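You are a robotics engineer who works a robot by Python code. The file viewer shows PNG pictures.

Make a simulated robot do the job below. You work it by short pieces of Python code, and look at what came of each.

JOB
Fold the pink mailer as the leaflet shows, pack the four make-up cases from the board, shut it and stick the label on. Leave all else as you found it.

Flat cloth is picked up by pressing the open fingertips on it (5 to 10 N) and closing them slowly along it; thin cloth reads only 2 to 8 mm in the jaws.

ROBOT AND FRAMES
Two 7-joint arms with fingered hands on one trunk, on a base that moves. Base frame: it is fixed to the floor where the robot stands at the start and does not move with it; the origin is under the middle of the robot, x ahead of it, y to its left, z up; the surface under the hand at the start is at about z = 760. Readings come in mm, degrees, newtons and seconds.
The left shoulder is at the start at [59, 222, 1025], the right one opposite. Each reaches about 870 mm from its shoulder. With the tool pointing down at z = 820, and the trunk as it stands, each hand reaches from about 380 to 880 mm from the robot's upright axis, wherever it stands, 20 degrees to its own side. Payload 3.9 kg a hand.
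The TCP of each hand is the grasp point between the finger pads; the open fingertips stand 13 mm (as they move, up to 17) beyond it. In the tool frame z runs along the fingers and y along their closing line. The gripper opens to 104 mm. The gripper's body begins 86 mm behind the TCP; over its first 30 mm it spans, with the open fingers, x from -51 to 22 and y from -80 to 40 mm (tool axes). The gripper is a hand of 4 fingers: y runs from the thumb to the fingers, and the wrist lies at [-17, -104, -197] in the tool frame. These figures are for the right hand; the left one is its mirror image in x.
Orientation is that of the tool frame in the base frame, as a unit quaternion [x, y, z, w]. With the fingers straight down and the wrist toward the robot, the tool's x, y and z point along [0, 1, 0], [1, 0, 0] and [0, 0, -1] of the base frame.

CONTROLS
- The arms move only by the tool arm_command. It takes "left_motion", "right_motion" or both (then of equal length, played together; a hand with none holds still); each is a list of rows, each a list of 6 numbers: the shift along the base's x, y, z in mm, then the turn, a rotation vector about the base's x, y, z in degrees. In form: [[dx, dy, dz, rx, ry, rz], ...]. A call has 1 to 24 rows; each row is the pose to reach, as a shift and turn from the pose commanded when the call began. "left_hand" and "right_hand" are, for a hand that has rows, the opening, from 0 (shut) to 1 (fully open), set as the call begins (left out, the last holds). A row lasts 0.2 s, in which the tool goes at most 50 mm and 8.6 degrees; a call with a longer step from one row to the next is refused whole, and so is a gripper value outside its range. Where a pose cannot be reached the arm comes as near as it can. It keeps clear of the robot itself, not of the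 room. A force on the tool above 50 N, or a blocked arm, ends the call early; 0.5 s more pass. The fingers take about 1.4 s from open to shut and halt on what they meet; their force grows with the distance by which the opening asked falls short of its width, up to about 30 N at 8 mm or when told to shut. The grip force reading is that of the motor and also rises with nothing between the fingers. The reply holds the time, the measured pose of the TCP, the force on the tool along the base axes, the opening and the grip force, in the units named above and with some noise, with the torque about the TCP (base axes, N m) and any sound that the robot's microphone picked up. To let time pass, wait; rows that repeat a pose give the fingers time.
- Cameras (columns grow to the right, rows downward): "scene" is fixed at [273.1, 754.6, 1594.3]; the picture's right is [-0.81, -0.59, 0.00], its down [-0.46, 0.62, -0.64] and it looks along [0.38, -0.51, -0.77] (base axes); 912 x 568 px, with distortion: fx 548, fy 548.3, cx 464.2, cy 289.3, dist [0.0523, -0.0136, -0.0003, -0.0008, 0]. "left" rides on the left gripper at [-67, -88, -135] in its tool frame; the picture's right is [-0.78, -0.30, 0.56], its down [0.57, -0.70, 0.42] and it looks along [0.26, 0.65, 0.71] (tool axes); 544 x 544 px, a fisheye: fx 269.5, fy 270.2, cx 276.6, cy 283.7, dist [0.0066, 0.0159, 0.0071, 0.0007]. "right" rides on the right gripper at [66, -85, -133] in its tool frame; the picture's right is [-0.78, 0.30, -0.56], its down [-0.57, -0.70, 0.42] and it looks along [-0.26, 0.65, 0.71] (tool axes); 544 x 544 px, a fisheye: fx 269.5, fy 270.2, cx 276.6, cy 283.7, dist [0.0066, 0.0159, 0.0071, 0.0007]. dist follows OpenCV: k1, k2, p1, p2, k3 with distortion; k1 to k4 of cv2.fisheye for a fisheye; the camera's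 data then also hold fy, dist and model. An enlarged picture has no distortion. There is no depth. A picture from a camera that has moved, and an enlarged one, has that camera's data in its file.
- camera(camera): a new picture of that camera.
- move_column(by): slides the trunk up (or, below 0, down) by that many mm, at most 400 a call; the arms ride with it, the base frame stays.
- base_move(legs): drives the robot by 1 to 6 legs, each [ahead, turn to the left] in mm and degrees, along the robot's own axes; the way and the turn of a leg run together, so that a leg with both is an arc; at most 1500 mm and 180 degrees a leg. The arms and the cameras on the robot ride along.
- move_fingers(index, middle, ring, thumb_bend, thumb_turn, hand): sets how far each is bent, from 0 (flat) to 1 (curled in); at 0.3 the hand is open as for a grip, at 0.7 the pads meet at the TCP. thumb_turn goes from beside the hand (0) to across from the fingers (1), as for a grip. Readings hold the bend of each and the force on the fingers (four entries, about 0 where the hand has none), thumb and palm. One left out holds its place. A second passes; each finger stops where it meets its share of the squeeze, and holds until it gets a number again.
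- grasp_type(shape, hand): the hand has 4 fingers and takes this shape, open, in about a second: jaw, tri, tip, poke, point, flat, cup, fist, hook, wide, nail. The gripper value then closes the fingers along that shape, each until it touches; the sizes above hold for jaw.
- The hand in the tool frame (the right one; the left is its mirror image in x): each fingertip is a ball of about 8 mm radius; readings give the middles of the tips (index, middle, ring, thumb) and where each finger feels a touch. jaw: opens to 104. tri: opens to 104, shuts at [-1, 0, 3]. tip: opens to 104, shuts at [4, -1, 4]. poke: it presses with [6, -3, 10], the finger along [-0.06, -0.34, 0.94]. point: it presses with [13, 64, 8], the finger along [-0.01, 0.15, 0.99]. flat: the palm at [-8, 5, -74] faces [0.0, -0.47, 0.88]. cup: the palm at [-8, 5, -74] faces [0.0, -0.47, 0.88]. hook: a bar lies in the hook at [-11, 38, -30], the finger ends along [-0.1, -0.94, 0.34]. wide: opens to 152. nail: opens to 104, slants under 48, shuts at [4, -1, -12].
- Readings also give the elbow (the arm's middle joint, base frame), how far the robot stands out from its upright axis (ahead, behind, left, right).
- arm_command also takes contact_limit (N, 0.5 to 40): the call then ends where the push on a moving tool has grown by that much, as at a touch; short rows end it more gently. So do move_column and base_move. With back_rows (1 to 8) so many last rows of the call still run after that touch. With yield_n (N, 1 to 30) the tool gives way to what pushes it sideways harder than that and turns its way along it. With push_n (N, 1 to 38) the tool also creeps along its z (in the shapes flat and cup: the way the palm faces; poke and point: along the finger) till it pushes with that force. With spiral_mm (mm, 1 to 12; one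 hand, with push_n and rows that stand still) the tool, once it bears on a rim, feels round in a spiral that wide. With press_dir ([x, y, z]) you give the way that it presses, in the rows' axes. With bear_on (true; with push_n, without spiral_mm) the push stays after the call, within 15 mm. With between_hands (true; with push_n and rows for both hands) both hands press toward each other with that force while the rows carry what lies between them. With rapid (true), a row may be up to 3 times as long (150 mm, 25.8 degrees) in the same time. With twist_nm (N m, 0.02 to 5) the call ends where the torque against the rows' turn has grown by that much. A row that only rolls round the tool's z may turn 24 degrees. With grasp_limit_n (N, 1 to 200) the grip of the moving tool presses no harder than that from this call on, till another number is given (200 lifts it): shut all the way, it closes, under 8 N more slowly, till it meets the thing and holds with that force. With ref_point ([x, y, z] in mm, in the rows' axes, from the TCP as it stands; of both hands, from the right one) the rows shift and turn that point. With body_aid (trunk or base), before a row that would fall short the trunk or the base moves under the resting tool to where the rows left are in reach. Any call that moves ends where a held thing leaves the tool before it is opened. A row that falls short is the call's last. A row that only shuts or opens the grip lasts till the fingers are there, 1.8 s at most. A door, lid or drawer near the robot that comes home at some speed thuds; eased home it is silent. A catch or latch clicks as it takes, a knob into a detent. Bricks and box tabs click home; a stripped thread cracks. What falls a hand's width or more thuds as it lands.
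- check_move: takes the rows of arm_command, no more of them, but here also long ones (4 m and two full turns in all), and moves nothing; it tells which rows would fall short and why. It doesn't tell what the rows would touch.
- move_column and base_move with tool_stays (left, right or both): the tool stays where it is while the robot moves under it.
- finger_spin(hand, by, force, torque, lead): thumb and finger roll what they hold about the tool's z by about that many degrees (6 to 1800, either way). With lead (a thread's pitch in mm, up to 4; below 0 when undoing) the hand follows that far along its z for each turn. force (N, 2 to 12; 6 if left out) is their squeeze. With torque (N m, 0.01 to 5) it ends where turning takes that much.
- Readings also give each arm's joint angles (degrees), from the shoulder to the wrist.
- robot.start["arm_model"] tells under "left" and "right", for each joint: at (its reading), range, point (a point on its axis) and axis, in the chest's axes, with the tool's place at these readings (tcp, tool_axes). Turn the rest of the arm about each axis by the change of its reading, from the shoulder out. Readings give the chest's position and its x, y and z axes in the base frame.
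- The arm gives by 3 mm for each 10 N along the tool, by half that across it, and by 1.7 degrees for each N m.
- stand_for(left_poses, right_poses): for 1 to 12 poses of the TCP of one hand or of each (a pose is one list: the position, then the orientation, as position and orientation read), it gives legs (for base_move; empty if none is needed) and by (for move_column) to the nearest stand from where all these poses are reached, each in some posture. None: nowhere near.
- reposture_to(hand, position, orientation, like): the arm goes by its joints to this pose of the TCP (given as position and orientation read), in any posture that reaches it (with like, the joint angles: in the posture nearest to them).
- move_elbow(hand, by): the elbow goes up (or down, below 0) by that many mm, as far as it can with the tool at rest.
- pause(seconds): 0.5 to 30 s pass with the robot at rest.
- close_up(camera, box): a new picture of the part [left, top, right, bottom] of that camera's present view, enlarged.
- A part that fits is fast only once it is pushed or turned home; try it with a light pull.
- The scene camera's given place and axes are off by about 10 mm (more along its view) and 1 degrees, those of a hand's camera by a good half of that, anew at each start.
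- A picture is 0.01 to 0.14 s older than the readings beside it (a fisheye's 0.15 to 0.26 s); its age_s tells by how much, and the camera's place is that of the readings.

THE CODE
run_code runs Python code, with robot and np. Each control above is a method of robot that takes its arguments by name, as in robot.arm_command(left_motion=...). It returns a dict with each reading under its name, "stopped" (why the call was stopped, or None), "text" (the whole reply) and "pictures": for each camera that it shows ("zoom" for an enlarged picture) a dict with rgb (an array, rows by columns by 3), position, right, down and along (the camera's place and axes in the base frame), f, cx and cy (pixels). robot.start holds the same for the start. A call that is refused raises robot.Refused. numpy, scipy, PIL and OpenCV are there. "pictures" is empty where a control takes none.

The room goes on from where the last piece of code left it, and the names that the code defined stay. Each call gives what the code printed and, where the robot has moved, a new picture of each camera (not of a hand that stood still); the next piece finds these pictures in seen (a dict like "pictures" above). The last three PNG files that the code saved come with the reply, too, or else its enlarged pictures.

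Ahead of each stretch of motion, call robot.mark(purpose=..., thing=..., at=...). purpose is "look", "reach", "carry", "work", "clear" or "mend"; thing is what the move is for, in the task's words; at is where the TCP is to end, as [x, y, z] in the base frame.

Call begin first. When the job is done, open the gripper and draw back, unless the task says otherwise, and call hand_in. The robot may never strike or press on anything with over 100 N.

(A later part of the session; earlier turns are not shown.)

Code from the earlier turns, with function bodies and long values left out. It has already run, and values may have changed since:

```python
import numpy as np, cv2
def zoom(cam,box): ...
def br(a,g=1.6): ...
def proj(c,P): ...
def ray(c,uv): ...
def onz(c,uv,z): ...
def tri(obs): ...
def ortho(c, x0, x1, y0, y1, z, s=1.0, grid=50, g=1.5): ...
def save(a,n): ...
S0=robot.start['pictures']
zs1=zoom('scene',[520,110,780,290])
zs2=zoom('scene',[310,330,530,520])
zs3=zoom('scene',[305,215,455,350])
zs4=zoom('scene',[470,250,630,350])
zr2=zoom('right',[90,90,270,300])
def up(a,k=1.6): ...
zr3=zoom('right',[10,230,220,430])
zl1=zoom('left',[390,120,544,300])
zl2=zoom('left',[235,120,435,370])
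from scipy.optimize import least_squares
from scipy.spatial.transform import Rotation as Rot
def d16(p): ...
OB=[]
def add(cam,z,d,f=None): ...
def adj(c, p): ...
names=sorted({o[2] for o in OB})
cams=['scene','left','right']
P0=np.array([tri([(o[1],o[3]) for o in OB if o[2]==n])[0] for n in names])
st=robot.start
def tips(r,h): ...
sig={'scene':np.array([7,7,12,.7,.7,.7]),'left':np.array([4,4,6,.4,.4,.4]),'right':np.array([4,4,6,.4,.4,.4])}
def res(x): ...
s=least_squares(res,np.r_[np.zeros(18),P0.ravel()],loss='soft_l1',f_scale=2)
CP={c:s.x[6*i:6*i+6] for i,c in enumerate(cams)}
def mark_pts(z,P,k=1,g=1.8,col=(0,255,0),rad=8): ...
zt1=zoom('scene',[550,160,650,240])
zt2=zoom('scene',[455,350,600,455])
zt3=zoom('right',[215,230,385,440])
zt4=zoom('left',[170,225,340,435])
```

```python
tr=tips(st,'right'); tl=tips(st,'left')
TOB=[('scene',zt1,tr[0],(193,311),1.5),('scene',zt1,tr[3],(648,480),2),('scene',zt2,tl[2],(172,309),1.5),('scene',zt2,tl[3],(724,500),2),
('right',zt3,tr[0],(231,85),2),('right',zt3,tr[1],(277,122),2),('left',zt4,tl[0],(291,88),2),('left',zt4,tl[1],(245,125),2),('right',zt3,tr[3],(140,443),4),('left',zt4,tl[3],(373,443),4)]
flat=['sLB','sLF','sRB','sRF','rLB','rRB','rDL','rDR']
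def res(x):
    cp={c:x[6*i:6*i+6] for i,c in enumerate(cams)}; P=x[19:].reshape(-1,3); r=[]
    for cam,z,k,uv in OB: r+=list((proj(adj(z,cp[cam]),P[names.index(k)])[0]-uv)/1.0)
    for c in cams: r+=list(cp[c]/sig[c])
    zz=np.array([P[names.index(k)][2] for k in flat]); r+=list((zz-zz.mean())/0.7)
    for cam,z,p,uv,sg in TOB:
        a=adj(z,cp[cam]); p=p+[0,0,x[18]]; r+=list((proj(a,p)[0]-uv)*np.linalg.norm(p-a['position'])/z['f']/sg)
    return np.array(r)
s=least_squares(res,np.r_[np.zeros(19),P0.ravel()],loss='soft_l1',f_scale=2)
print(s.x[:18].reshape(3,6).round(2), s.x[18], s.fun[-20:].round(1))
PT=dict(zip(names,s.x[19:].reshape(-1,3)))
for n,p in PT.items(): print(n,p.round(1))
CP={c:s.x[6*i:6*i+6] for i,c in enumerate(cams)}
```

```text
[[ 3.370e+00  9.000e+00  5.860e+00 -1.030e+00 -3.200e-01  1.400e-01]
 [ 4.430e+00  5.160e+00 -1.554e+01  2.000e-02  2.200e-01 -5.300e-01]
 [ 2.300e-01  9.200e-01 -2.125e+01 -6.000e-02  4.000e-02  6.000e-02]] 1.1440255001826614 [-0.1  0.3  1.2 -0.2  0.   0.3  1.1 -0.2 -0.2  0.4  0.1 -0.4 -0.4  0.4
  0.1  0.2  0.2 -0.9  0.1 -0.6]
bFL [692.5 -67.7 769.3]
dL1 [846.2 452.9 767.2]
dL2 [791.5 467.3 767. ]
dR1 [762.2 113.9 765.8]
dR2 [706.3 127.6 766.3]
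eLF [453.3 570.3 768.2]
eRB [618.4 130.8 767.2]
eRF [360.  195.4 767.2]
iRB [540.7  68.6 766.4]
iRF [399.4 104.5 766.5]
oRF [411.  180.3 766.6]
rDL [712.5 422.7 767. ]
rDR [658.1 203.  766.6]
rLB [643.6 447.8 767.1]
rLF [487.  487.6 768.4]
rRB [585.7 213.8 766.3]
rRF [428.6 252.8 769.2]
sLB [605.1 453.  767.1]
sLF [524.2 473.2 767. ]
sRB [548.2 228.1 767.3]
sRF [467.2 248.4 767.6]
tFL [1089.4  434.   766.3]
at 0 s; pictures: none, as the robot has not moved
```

```python
def A(cam,c): return adj(c,CP[cam])
save(ortho(A('left',S0['left']),-500,1300,-500,1600,0,0.5,grid=100,g=1.3),'a.png')
save(ortho(A('scene',S0['scene']),-500,1300,-500,1600,0,0.5,grid=100,g=1.6),'b.png')
save(ortho(A('scene',S0['scene']),100,1300,-700,900,765,0.65,grid=100,g=1.6),'c.png')
```

```text
at 0 s; pictures: a.png, b.png, c.png
```

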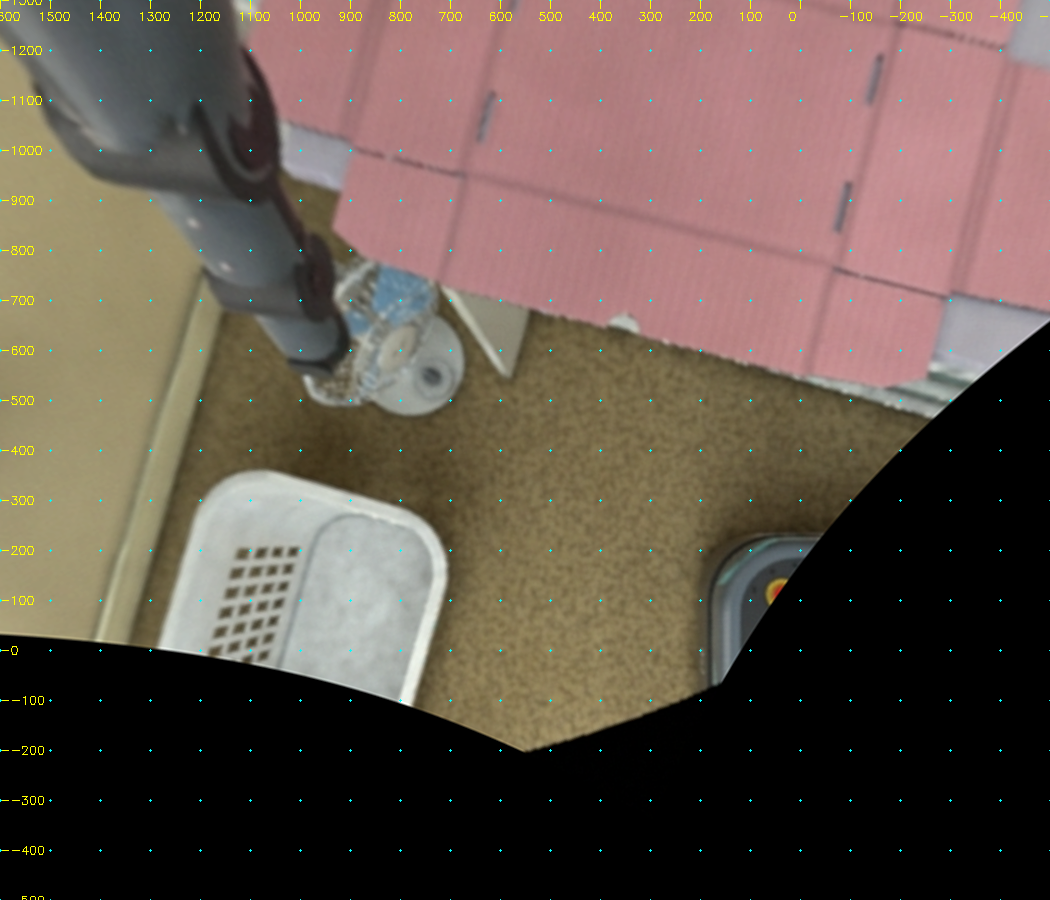

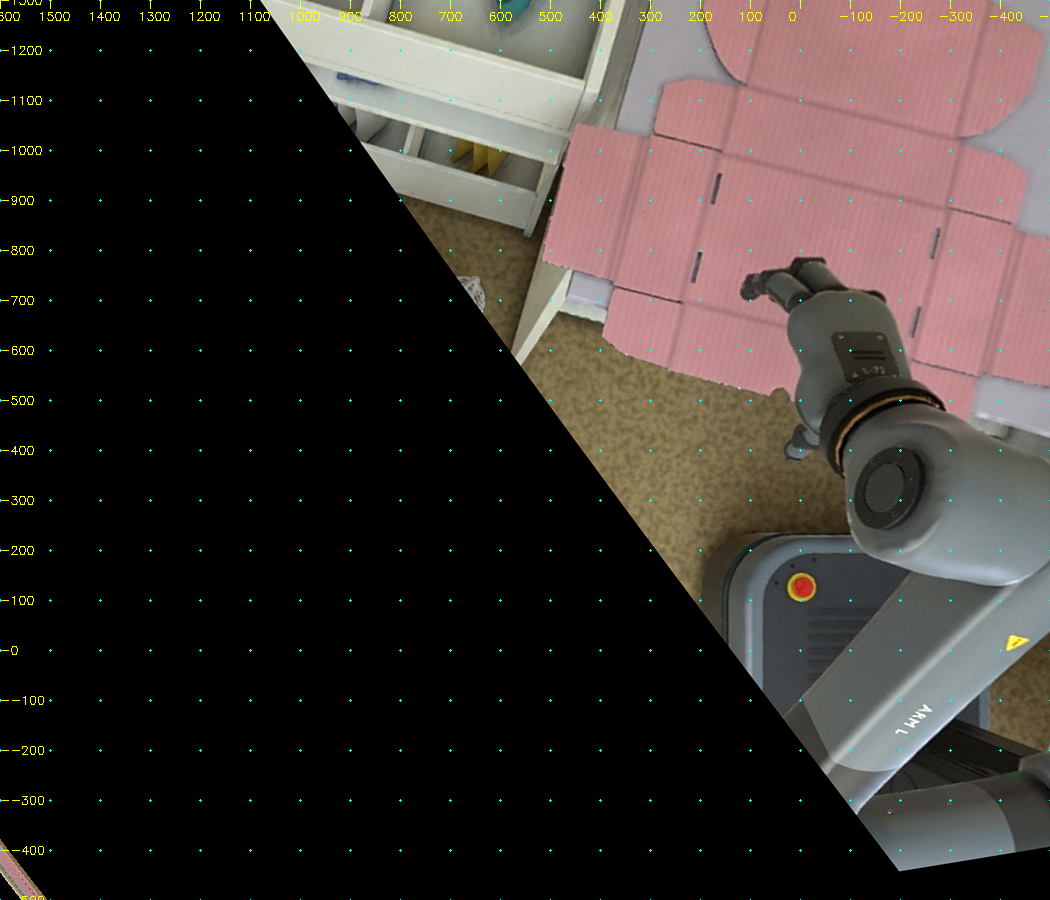

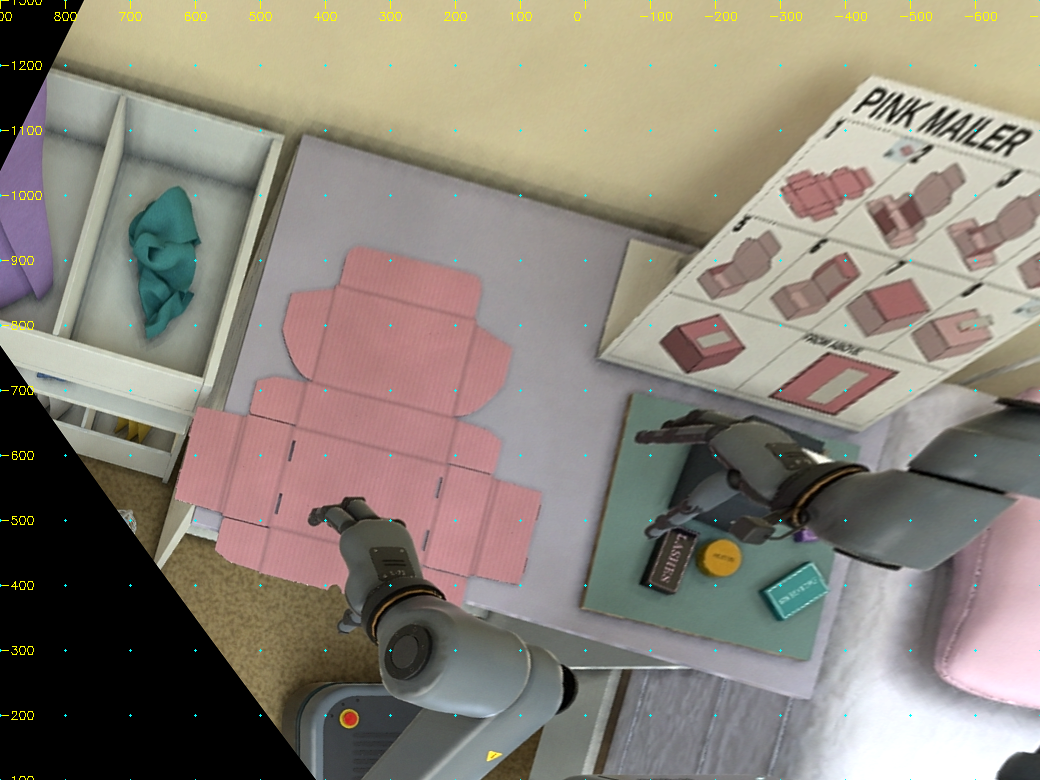

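```python
def onplane(c,uv,p0,n):
    d=ray(c,uv); return c['position']+d*((p0-c['position'])@n)/(d@n)
Rr=Rot.from_quat(st['right_orientation']).as_matrix(); pr=np.array(st['right_position'])
c=A('scene',zt1)
for nm,uv,x in [('iMCP',(348,100),14),('iPIP',(255,234),22),('iDIP',(209,292),21),('itip',(193,311),12),('inail',(163,316),12),('tCMC',(600,140),0),('tMCP',(610,325),14),('tIP',(630,431),10),('ttip',(648,480),0),('tnail',(682,509),0),('mPIP',(233,137),-2),('mDIP',(207,220),-2),('cam',(855,195),66)]:
    p=onplane(c,uv,pr+Rr@np.array([x,0,0]),Rr[:,0]); print(nm,((p-pr)@Rr).round(0))
c=A('scene',zs1)
for nm,uv,x in [('ring top',(465,72),-17),('ring bot',(470,200),10),('hous',(600,90),-17),('hous L',(470,75),-17),('hous R',(705,85),-17),('back',(330,125),-17)]:
    p=onplane(c,uv,pr+Rr@np.array([x,0,0]),Rr[:,0]); print(nm,((p-pr)@Rr).round(0))
# box frame
TH=np.radians(-14.1); C0=np.array([536.2,350.5,767.0])
RB=Rot.from_euler('z',TH).as_matrix()
for n,p in PT.items(): print(n,((p-C0)@RB).round(1))
zz=zoom('scene',[640,230,912,568]); save(br(zz['rgb']),'a.png')
```

```text
iMCP [ 14.  30. -81.]
iPIP [ 22.  43. -39.]
iDIP [ 21.  52. -15.]
itip [12. 59.  2.]
inail [12. 67.  8.]
tCMC [  0. -25. -86.]
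tMCP [ 14. -43. -51.]
tIP [ 10. -54. -20.]
ttip [ -0. -59.   2.]
tnail [ -0. -69.   6.]
mPIP [ -2.  63. -42.]
mDIP [ -2.  66. -15.]
cam [  66.  -97. -153.]
ring top [ -17.  -47. -174.]
ring bot [  10.  -74. -130.]
hous [ -17. -107. -190.]
hous L [ -17.  -50. -174.]
hous R [ -17. -147. -210.]
back [ -17.   10. -119.]
bFL [ 253.5 -367.5    2.3]
dL1 [2.757e+02 1.748e+02 2.000e-01]
dL2 [219.2 175.5  -0. ]
dR1 [ 276.8 -174.4   -1.2]
dR2 [ 219.2 -174.7   -0.7]
eLF [-133.9  193.     1.2]
eRB [ 133.2 -193.     0.2]
eRF [-133.1 -193.4    0.2]
iRB [  73.1 -272.3   -0.6]
iRF [ -72.7 -271.9   -0.5]
oRF [ -80.  -195.6   -0.4]
rDL [153.4 112.9  -0. ]
rDR [ 154.2 -113.4   -0.4]
rLB [8.050e+01 1.205e+02 1.000e-01]
rLF [-81.1 121.    1.4]
rRB [  81.3 -120.6   -0.7]
rRF [ -80.5 -120.9    2.2]
sLB [4.180e+01 1.162e+02 1.000e-01]
sLF [-41.6 116.1   0. ]
sRB [  41.4 -115.8    0.3]
sRF [ -42.  -115.8    0.6]
tFL [516.2 215.8  -0.7]
at 0 s; pictures: a.png
```

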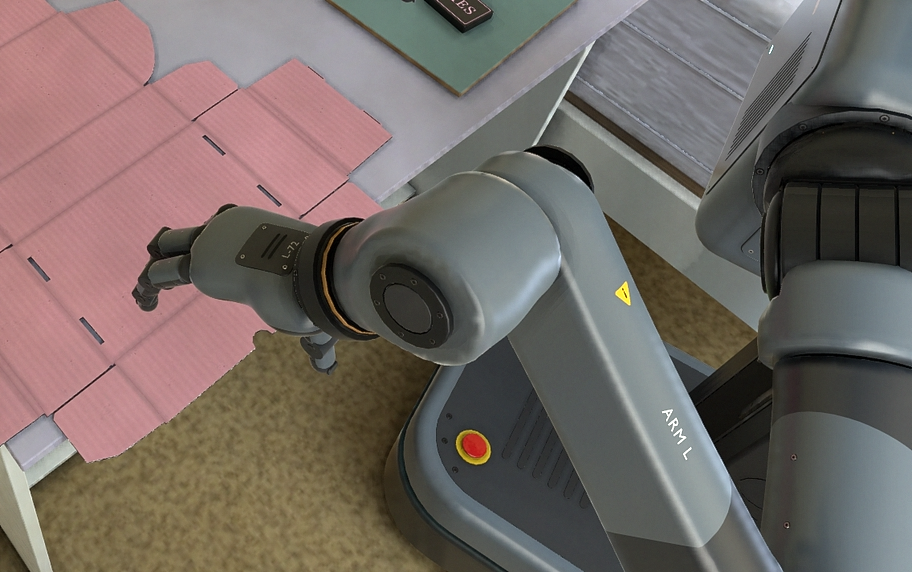

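```python
def toB(p): return (np.asarray(p,float)-C0)@RB
def toW(b): return np.asarray(b,float)@RB.T+C0
def inB(c):
    d=dict(c); d['position']=toB(c['position'])
    for k in('right','down','along'): d[k]=c[k]@RB
    return d
save(ortho(inB(A('scene',zs2)),-170,180,60,300,0,2.6,grid=20),'a.png')
save(ortho(inB(A('scene',zs3)),120,400,-200,240,0,2.2,grid=20),'b.png')
save(ortho(inB(A('right',zr3)),-170,180,-380,-60,0,2.6,grid=20,g=1.3),'c.png')
for uv in [(600,200),(690,285),(757,335)]:
    zz_=A('scene',zz); print(toB(onz(zz_,uv,0)).round(0))
```

```text
[ -171. -1028.  -767.]
[-384. -993. -767.]
[-513. -993. -767.]
at 0 s; pictures: a.png, b.png, c.png
```

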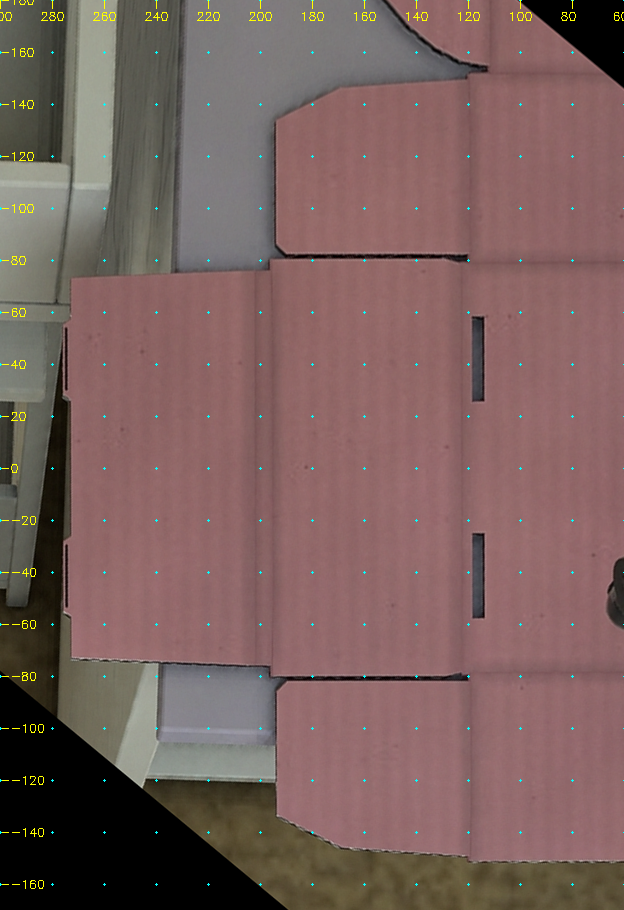

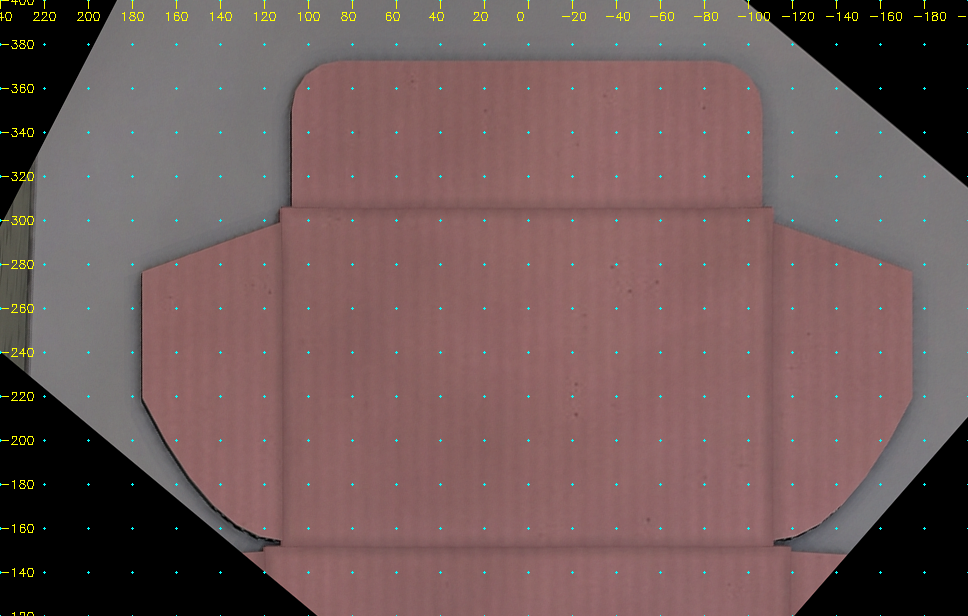

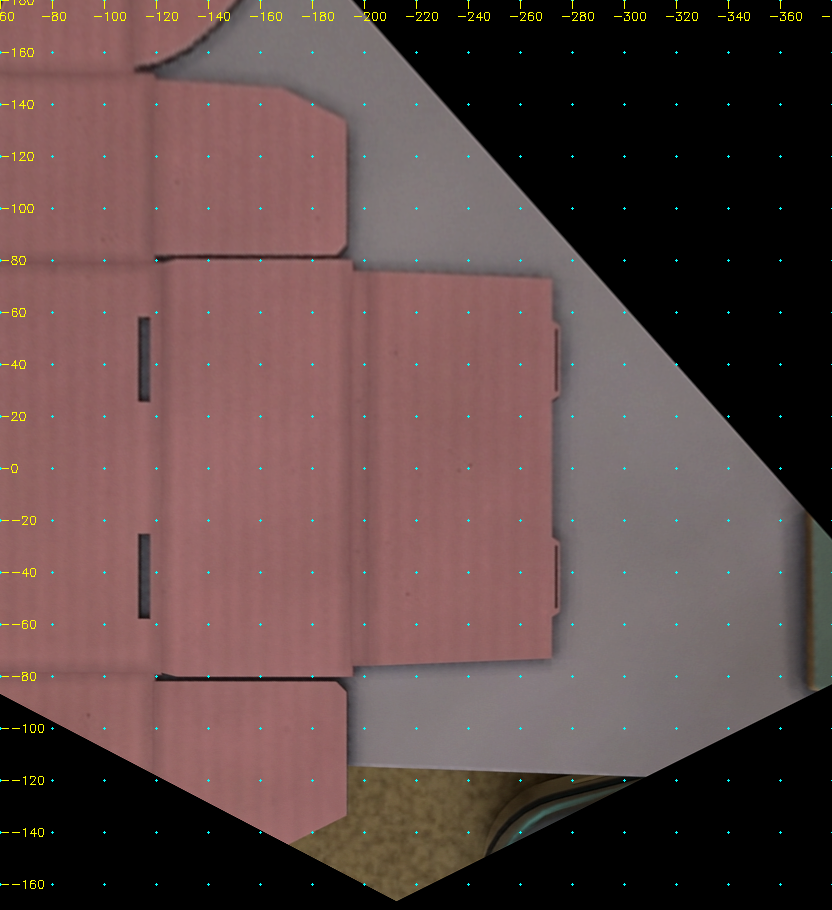

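```python
AM=robot.start['arm_model']
def fk(h,q,full=False):
    m=AM[h]; R=np.eye(3); t=np.zeros(3); pts=[]; axs=[]
    for i in range(7):
        a=np.array(m['axis'][i]); a=a/np.linalg.norm(a); p=np.array(m['point'][i])
        pts.append(R@p+t); axs.append(R@a)
        th=np.radians(q[i]-m['at'][i]); K=np.array([[0,-a[2],a[1]],[a[2],0,-a[0]],[-a[1],a[0],0]])
        Ri=np.eye(3)+np.sin(th)*K+(1-np.cos(th))*K@K
        t=R@(p-Ri@p)+t; R=R@Ri
    P=R@np.array(m['tcp'])+t; Q=R@np.array(m['tool_axes']).T
    return (P,Q,np.array(pts),np.array(axs)) if full else (P,Q)
def ik(h,P,Q,q0,it=60):
    q=np.array(q0,float); rg=np.array(AM[h]['range']); mid=rg.mean(1); half=(rg[:,1]-rg[:,0])/2
    for k in range(it):
        p,R,pts,axs=fk(h,q,True)
        e=np.r_[(P-p)/200,Rot.from_matrix(Q@R.T).as_rotvec()]
        J=np.vstack([np.cross(axs,p-pts).T/200,axs.T])
        Jp=J.T@np.linalg.inv(J@J.T+0.002*np.eye(6))
        n=np.linalg.norm(e); 
        g=-((q-mid)/half)**5*0.3 if k<it-10 else np.zeros(7)
        dq=Jp@(e*min(1,0.5/max(n,1e-9)))+(np.eye(7)-Jp@J)@g
        q=np.clip(q+np.degrees(dq),rg[:,0],rg[:,1])
    p,R=fk(h,q); err=np.linalg.norm(P-p)+np.degrees(np.linalg.norm(Rot.from_matrix(Q@R.T).as_rotvec()))
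    return q,err,np.min(np.minimum(q-rg[:,0],rg[:,1]-q))
R0=np.array([[0,1,0],[1,0,0],[0,0,-1.]])
def ori(yaw,pitch=0,roll=0):
    return Rot.from_euler('ZYX',[yaw,pitch,roll],degrees=True).as_matrix()@R0
def mir(h,p): return np.array([p[0]*(1 if h=='right' else -1),p[1],p[2]],float)
TIP=np.array([16,104,-30.])
def tp(h,p,yaw,pitch=0,roll=0,off=TIP):
    Q=ori(yaw,pitch,roll); return np.array(p,float)-Q@mir(h,off),Q
Z=np.zeros(3)
def sym(h,p,yaw,pitch,off=TIP):
    s=1 if h=='right' else -1
    return tp(h,[p[0],p[1]*s,p[2]],yaw*s,pitch,0,off)
cand={'right':{'back0':sym('right',(135,-100,8),100,-10),'back1':sym('right',(60,-100,55),100,5)},'left':{'pinchF':tp('left',(-79,0,50),0,0,0,Z)}}
for h in('left','right'):
    cand[h].update(front0=sym(h,(-140,-30,-15),40,0),front1=sym(h,(-70,-30,55),40,10),hold=sym(h,(10,-20,8),50,30),earF=sym(h,(-92,-170,35),45,20),earB=sym(h,(92,-170,35),85,20),
      side0=sym(h,(0,-260,-5),70,5),side1=sym(h,(0,-110,110),80,5),sideP=sym(h,(0,-119,30),90,0,Z))
qs={'left':np.array([30,60,-20,100,-50,40,0.]),'right':np.array([30,60,-20,100,-50,40,0.])}
print(fk('left',AM['left']['at'])[0])
def evalstand(u,v,hd,zc,verbose=False):
    Rc=Rot.from_euler('z',hd,degrees=True).as_matrix(); pc=np.array([u,v,zc-767.]); out={}
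    for h in cand:
        for k,(P,Q) in cand[h].items():
            best=None
            for q0 in (AM[h]['at'],AM['left' if h=='right' else 'right']['at']):
                q,e,m=ik(h,(P-pc)@Rc,Rc.T@Q,q0,40)
                sc=m if e<3 else -e
                if best is None or sc>best[0]: best=(sc,q)
            out[h[0]+'_'+k]=round(best[0])
            if verbose: print(h,k,round(best[0]),best[1].round(0),fk(h,best[1],True)[2][3].round(0))
    return out
import time; t=time.time()
print(evalstand(-450,-110,0,1150,True)); print(time.time()-t)
```

```text
[377.6 473.9 -40.4]
right back0 39 [ 52.  24. -40.  48.  97. -76. -87.] [ 328. -282. -142.]
right back1 48 [ 52.  49. -58.  95.  95. -67. -54.] [ 300. -389.  -94.]
right front0 11 [-27.  30. -63. 133. -22. -59.  21.] [ -58. -337. -237.]
right front1 12 [  85.   50.  -98.  132. -131.   57. -106.] [ 348. -351.   33.]
right hold 17 [  84.   41.  -95.   98.  -95.   60. -155.] [ 365. -313.   12.]
right earF 5 [  73.   84.  -97.  139. -117.   49. -147.] [ 223. -475.   46.]
right earB 42 [ 50.  55. -57. 101.  81. -73. -35.] [ 284. -414.  -83.]
right side0 24 [  3.  69. -28. 120.  79. -54. -38.] [ 106. -489. -113.]
right side1 15 [ 37.  67. -48. 129.  81. -61. -18.] [ 220. -465.  -77.]
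right sideP 27 [ 38.  47. -55. 117.  73. -60. -26.] [ 258. -398. -146.]
left pinchF 4 [  80.   67.  -99.  140. -146.   73.  -75.] [295. 423.  38.]
left front0 6 [ -29.   95.  -24.  138. -154.   18. -147.] [ 48. 512.  10.]
left front1 5 [  47.  108.  -80.  139. -111.   29. -167.] [107. 502.  78.]
left hold 13 [ 27.  71. -48. 131.  63. -78.  11.] [182. 480. -85.]
left earF 2 [-40.  55.  17. 142.  63. -79. -23.] [ -66.  452. -123.]
left earB 39 [ 39.  71. -45.  89.  94. -76. -65.] [219. 471. -57.]
left side0 42 [ -5.  67.  -3.  91.  98. -73. -76.] [  81.  488. -118.]
left side1 27 [  3.  79.  -8. 117. 104. -71. -56.] [109. 505. -58.]
left sideP 28 [ 15.  68. -27. 116.  97. -67. -58.] [ 151.  482. -107.]
{'r_back0': 39, 'r_back1': 48, 'r_front0': 11, 'r_front1': 12, 'r_hold': 17, 'r_earF': 5, 'r_earB': 42, 'r_side0': 24, 'r_side1': 15, 'r_sideP': 27, 'l_pinchF': 4, 'l_front0': 6, 'l_front1': 5, 'l_hold': 13, 'l_earF': 2, 'l_earB': 39, 'l_side0': 42, 'l_side1': 27, 'l_sideP': 28}
1.365312099456787
at 0 s; pictures: none, as the robot has not moved
```

```python
for u,v,hd,zc in [(-500,-110,0,1150),(-500,-110,0,1230),(-470,-110,0,1230),(-470,-130,10,1230),(-470,-130,10,1150),(-440,-130,10,1270),(-480,-100,5,1200),(-520,-100,5,1100)]:
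    o=evalstand(u,v,hd,zc); print((u,v,hd,zc),min(o.values()),list(o.values()))
print(list(o.keys()))
def quat(Q): return Rot.from_matrix(RB@Q).as_quat().round(4).tolist()
def wp(P,Q): return toW(P).round(1).tolist()+quat(Q)
r=robot.stand_for(left_poses=[wp(*v) for v in cand['left'].values()],right_poses=[wp(*v) for v in cand['right'].values()])
print(r['text'])
```

```text
(-500, -110, 0, 1150) -55 [-55, 40, 13, 20, 8, 15, 41, 33, 25, 37, 12, 11, 0, -29, 9, 39, 41, 38, 39]
(-500, -110, 0, 1230) -261 [-261, 46, 28, 27, 6, 23, 46, 44, 32, 47, 18, 16, 19, 32, 17, 42, 44, 43, 48]
(-470, -110, 0, 1230) -56 [-56, 48, 26, 22, 38, 18, 46, 38, 25, 41, 15, 14, 17, 26, 13, 43, 45, 37, 41]
(-470, -130, 10, 1230) -4 [-4, 51, 26, 18, 31, 12, 47, 32, 18, 33, 19, 17, 21, 34, 18, 41, 42, 45, 47]
(-470, -130, 10, 1150) -33 [40, 45, 11, 9, 20, 2, 39, 21, 11, 24, 13, 13, -7, -33, 10, 37, 40, 40, 41]
(-440, -130, 10, 1270) 13 [19, 52, 32, 17, 33, 13, 45, 34, 18, 34, 23, 22, 24, 33, 20, 43, 45, 44, 49]
(-480, -100, 5, 1200) -15 [-15, 47, 19, 16, 14, 12, 45, 34, 20, 34, 15, 11, 17, 28, 11, 41, 44, 38, 43]
(-520, -100, 5, 1100) -126 [-12, 38, 4, 15, 6, 8, -126, 30, 24, 33, 17, 8, -5, -33, 9, 36, 39, 37, 42]
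['r_back0', 'r_back1', 'r_front0', 'r_front1', 'r_hold', 'r_earF', 'r_earB', 'r_side0', 'r_side1', 'r_sideP', 'l_pinchF', 'l_front0', 'l_front1', 'l_hold', 'l_earF', 'l_earB', 'l_side0', 'l_side1', 'l_sideP']
legs: [[0.0, 68.2], [403.9, 0.0], [0.0, -68.2]]
by: 200.0
at 0 s; pictures: scene
```

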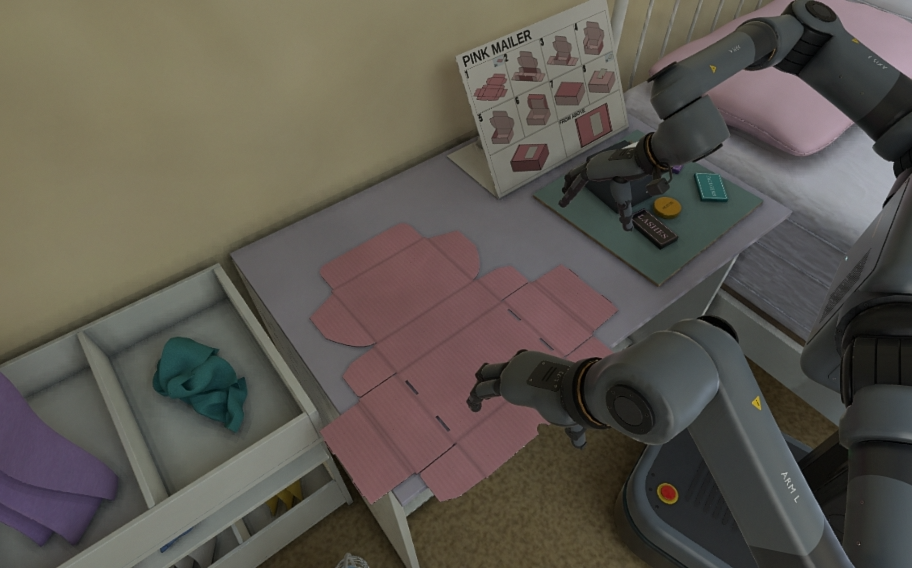

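```python
LAST=dict(robot.start)
def show(r,keys=None):
    for h in('left','right'):
        p=toB(r[h+'_position']); t=toB(tips(r,h))
        print(h,'tcpB',p.round(1),'idx',t[0].round(1),'F',(np.array(r[h+'_contact_force'])@RB).round(1),'w',r[h+'_gripper_width'],'ff',r[h+'_finger forces'],'q',np.round(r[h+'_joint angles']).astype(int).tolist())
    print('t',r['time_s'],'stopped',r['stopped'],'chest',r['chest position'],[l for l in r['text'].split('\n') if not any(l.startswith(k) for k in('left_','right_','time_s','trunk t','robot x','stands','chest'))])
goal=toW([-505,-150,0]); print(goal)
robot.mark(purpose='reach',thing='pink mailer',at=[440,760,1160])
r=robot.move_column(by=180); show(r)
H1={k:robot.camera(camera=k)['pictures'][k] for k in('left','right')}; R1=r
save(ortho(inB(A('left',H1['left'])),-900,0,-500,700,-767+280,0.8,grid=100,g=1.2),'a.png')
save(ortho(inB(A('left',S0['left'])),-900,0,-500,700,-767+280,0.8,grid=100,g=1.2),'b.png')
```

```text
[  9.87238051 328.04477866 767.        ]
left tcpB [-183.3   81.9  394.2] idx [-122.8   85.7  391.2] F [0.5 0.4 0.4] w 103.4 ff [0.1, 0.1, 0.1, 0.0, 0.1, 0.0] q [-31, 70, 64, 130, 88, -90, 16]
right tcpB [  40.5 -296.6  326.4] idx [  95.  -270.5  322.9] F [ 0.1 -0.2 -1. ] w 103.3 ff [0.0, 0.0, 0.0, 0.1, 0.0, 0.0] q [96, 44, -69, 103, -112, 88, -101]
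t 2.7 stopped None chest [0.5, 1.3, 1204.1] []
at 3 s; pictures: scene, right, left, a.png, b.png
```

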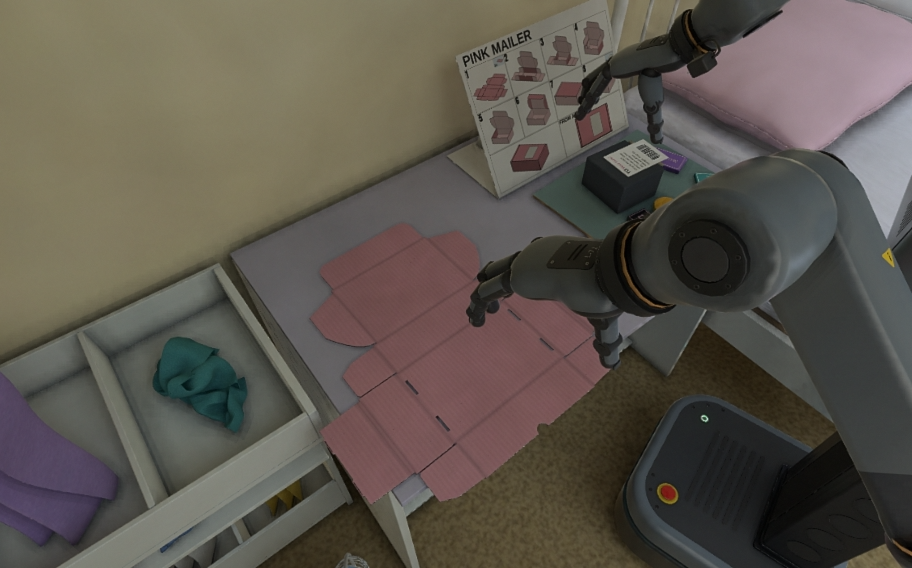

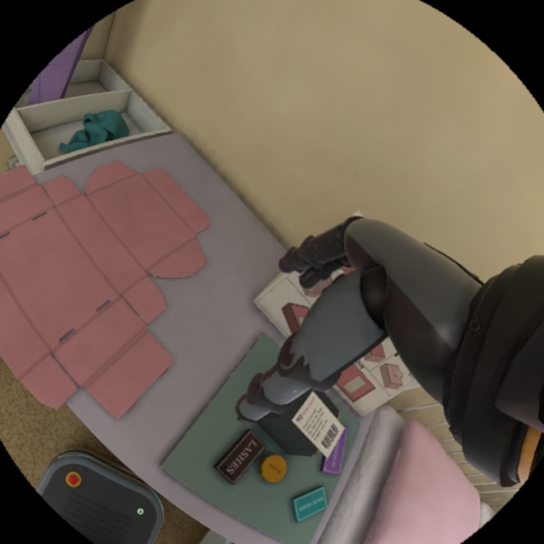

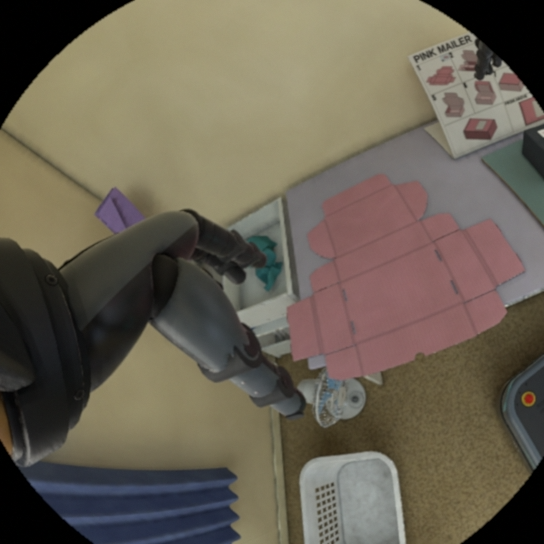

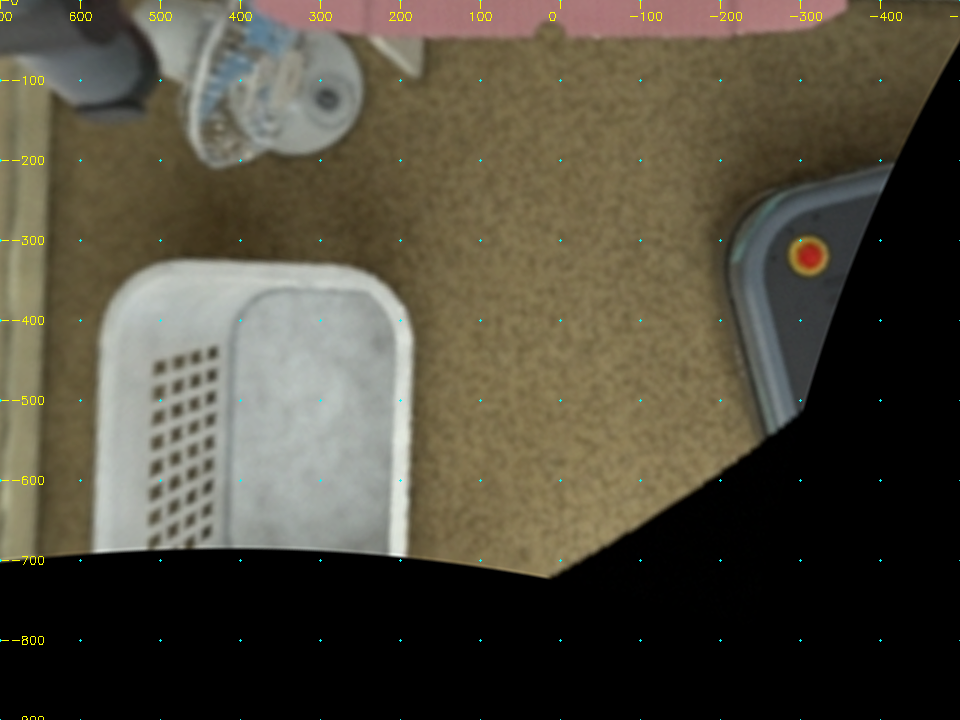

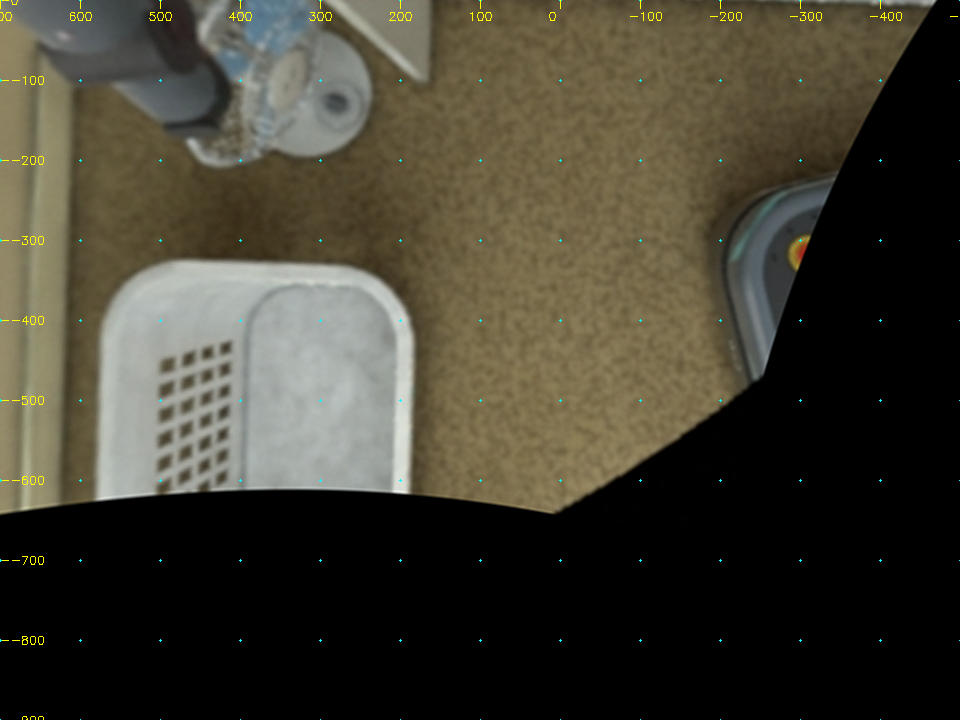

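```python
zs5=zoom('scene',[570,125,720,225]); save(br(zs5['rgb']),'a.png')
zr5=zoom('right',[205,380,365,535]); save(up(br(zr5['rgb'],1.3)),'b.png')
zr6=zoom('right',[0,150,220,420]); zl6=zoom('left',[285,165,530,385])
save(np.hstack([br(zr6['rgb'],1.3),br(zl6['rgb'],1.1)]),'c.png')
zt5=zoom('scene',[455,250,645,375]); zt6=zoom('scene',[565,80,675,150])
```

```text
at 3 s; pictures: a.png, b.png, c.png
```

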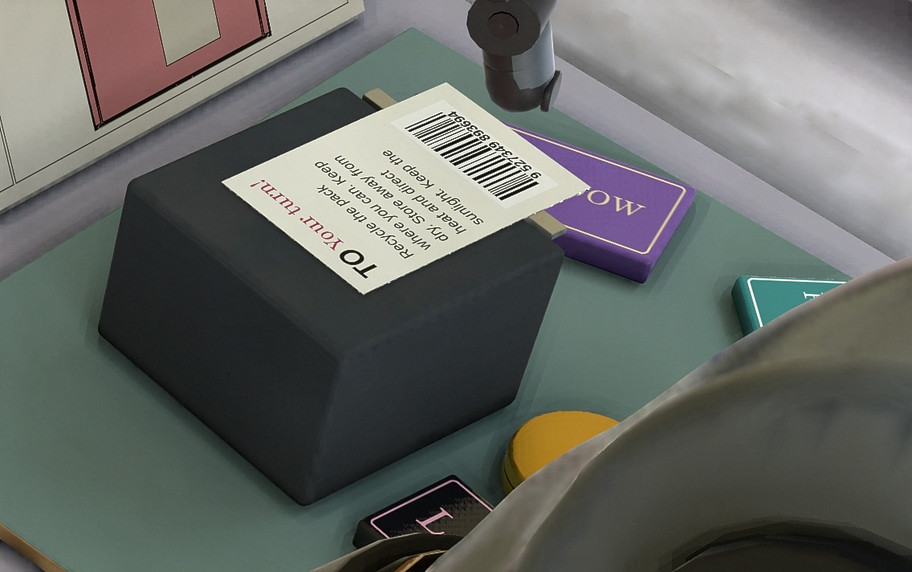

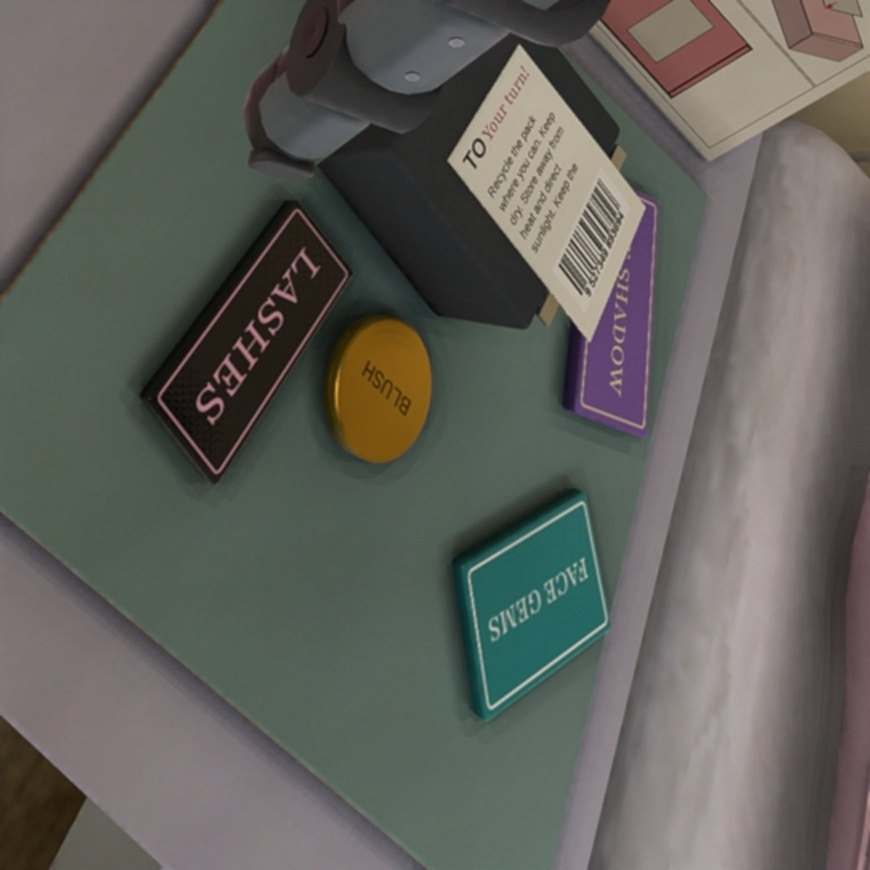

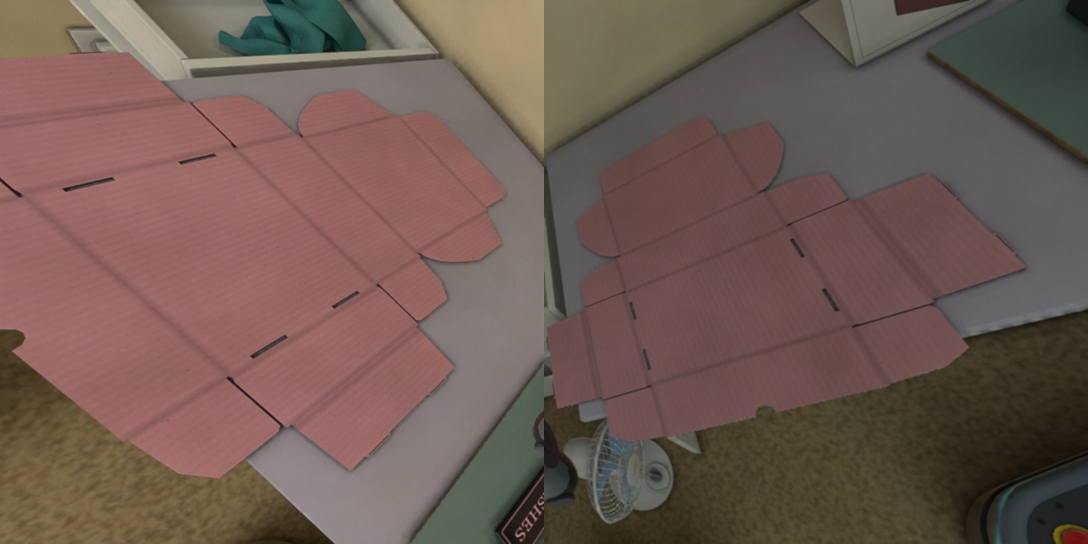

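```python
add('right',zr6,dict(sLF=(88,184),sLB=(197,159),sRF=(269,346.5),sRB=(346,299.5),iRF=(353,469),iRB=(454,368),dR1=(502,242),dR2=(483,261),tFL=(448,59),rLB=(234,146),rRF=(229,377)))
add('left',zl6,{k:(u-544,v) for k,(u,v) in dict(sLF=(647,359),sLB=(632.5,311),sRF=(830.5,299.5),sRB=(796.5,247.5),iRF=(1025,267),iRB=(931,174),dR1=(769,122),bFL=(928,53),eRF=(968,348),rRF=(853,326)).items()})
add('right',zr5,dict(lab1=(448,159),lab2=(520,44),lab3=(645,207),lab4=(589,340),bFR=(706,195),pur1=(647,434)),d16)
add('scene',zs5,dict(lab1=(363,293),lab2=(222,182),lab3=(446,83),lab4=(592,186),bFR=(411,28),pur1=(695,188)))
names=sorted({o[2] for o in OB})
P0=np.array([tri([(A(o[0],o[1]),o[3]) for o in OB if o[2]==n])[0] for n in names])
sig={'scene':np.array([7,7,15,.7,.7,.7]),'left':np.array([4,4,9,.4,.4,.4]),'right':np.array([4,4,9,.4,.4,.4])}
s=least_squares(res,np.r_[np.concatenate([CP[c] for c in cams]),0,P0.ravel()],loss='soft_l1',f_scale=2)
np.set_printoptions(suppress=True,linewidth=200)
print(s.x[:18].reshape(3,6).round(2), s.x[18], s.fun[-20:].round(1), np.abs(s.fun[:2*len(OB)]).mean())
PT=dict(zip(names,s.x[19:].reshape(-1,3)))
for n,p in PT.items(): print(n,toB(p).round(1),end='; ')
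CP={c:s.x[6*i:6*i+6] for i,c in enumerate(cams)}
robot.mark(purpose='reach',thing='pink mailer',at=[440,760,1160])
r=robot.base_move(legs=[[0,-91.7],[-328,0],[0,85.7]]); print(); show(r); print(r['robot x, y, heading'],r['stands out'])
```

```text
[[  2.14   9.56   6.83  -0.89  -0.19   0.08]
 [  2.41   4.27 -17.25   0.06   0.35  -0.63]
 [  1.52  -0.7  -23.65  -0.08   0.04  -0.  ]] 3.9469868568256103 [-0.4  0.2  1.1 -0.1 -0.3  0.4  1.2 -0.1 -0.1  0.6  0.2 -0.2 -0.5  0.4  0.1  0.1  0.2 -0.9  0.1 -0.6] 0.476851214079826
bFL [ 250.3 -365.8    8.4]; bFR [ 258.4 -725.5    6.5]; dL1 [273.4 173.2   4.1]; dL2 [217.2 173.9   3.9]; dR1 [ 274.7 -174.5    3.5]; dR2 [ 218.  -175.2    3.2]; eLF [-134.2  191.5    5. ]; eRB [ 131.7 -192.9    4.9]; eRF [-133.2 -193.3    4.2]; iRB [  71.8 -272.1    4.1]; iRF [ -72.8 -271.9    3.7]; lab1 [ 107.8 -485.5   85.8]; lab2 [ 183.  -496.3   84.3]; lab3 [ 169.6 -609.3   82.4]; lab4 [  92.2 -594.8   87.5]; oRF [ -80.3 -195.6    3.8]; pur1 [ 106.7 -710.9   20. ]; rDL [151.7 111.6   4.2]; rDR [ 152.6 -113.6    4.2]; rLB [ 78.5 119.7   5. ]; rLF [-81.6 119.9   5.4]; rRB [  80.1 -120.8    3.8]; rRF [ -80.8 -121.2    6.1]; sLB [ 40.1 115.3   4.8]; sLF [-42.9 115.2   4.9]; sRB [  40.5 -116.     4.7]; sRF [ -42.6 -116.1    5. ]; tFL [512.9 213.7   3.2]; 
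left tcpB [-217.3  377.3  394.5] idx [-156.7  375.9  391.5] F [-0.   0.2 -0.9] w 103.4 ff [0.0, 0.0, 0.0, 0.0, 0.0, 0.1] q [-31, 70, 64, 130, 88, -90, 16]
right tcpB [-25.4 -17.2 326.9] idx [ 31.2   4.1 323.3] F [-0.9 -0.  -0.3] w 103.3 ff [0.0, 0.0, 0.0, 0.1, 0.0, 0.0] q [96, 44, -69, 103, -112, 88, -101]
t 12.6 stopped None chest [2.6, 328.1, 1204.0] []
[5.7, 325.4, -4.8] [580.0, 236.0, 559.0, 362.0]
at 13 s; pictures: scene, right, left
```

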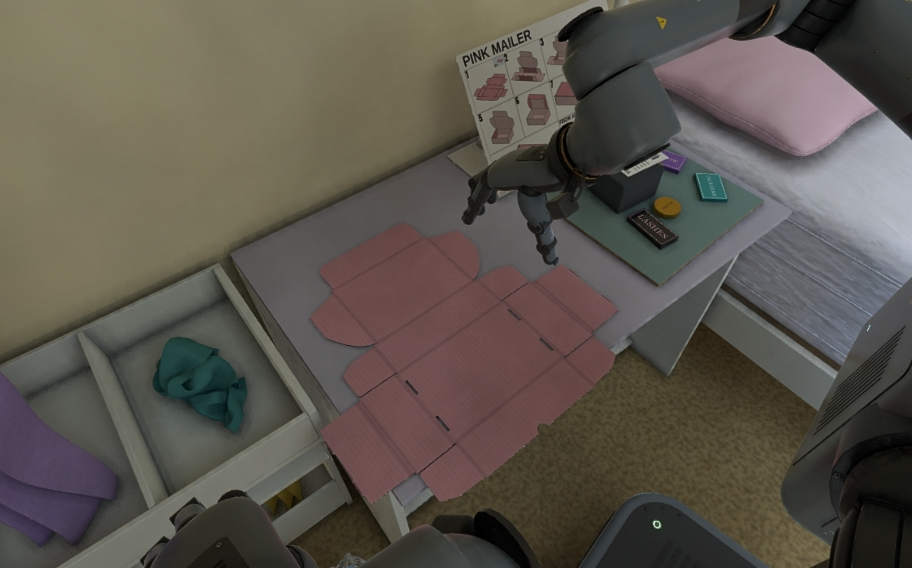

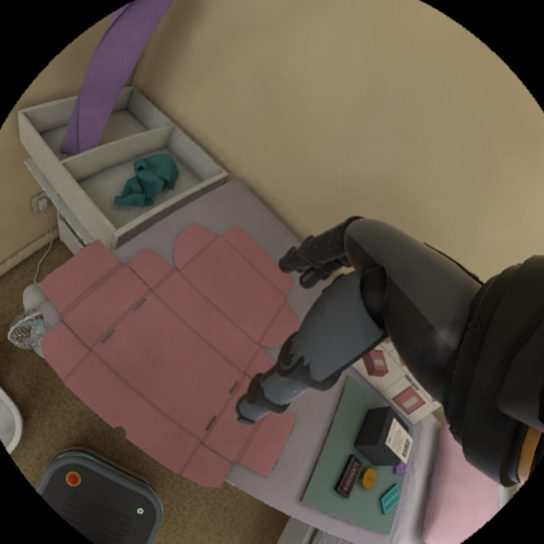

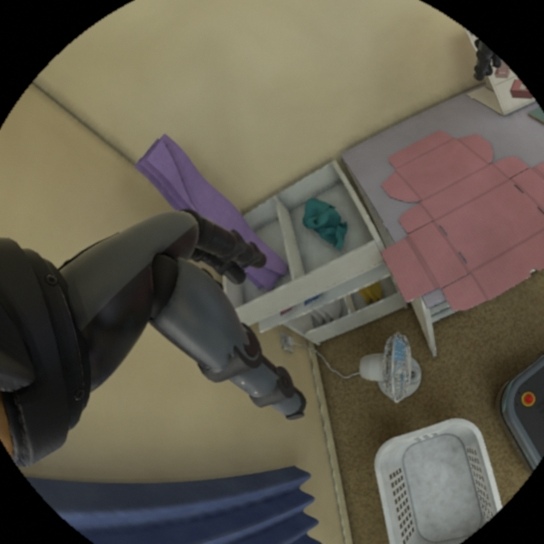

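```python
H2={k:seen[k] for k in seen}; R2=r
zr7=zoom('right',[40,220,300,490]); zs7=zoom('scene',[610,140,740,255])
robot.mark(purpose='reach',thing='pink mailer',at=toW([10,25,10]).tolist())
r=robot.grasp_type(shape='point',hand='left'); print(r['left_bend'],r['left_fingertips'])
r=robot.move_fingers(index=0.0,hand='left'); print(r['left_bend'],r['left_fingertips'],r['left_shape'])
r=robot.grasp_type(shape='flat',hand='right'); print(r['right_bend'],r['right_fingertips']); LAST=r
zh=zoom('scene',[420,120,620,280]); save(mark_pts(A('scene',zh),tips(r,'right'),g=2),'a.png')
save(ortho(inB(A('right',zr7)),-180,400,-320,320,4,1.5,grid=20,g=1.3),'b.png')
```

```text
[0.28, 0.98, 0.96, 0.96, 0.83] [[-12.6, 65.1, 0.3], [11.4, -5.9, -54.3], [29.4, -10.3, -55.4], [-20.7, 32.0, -26.7]]
[0.01, 1.0, 1.0, 1.0, 0.87] [[-15.5, 94.3, -22.9], [10.2, -6.9, -56.2], [29.9, -10.6, -60.7], [-19.2, 30.6, -25.6]] fingers
[0.01, 0.02, 0.04, 0.35, 0.04] [[16.6, 93.1, -20.9], [-10.6, 102.9, -16.3], [-38.3, 92.9, -20.2], [48.1, 51.6, -45.0]]
at 16 s; pictures: scene, right, left, a.png, b.png
```

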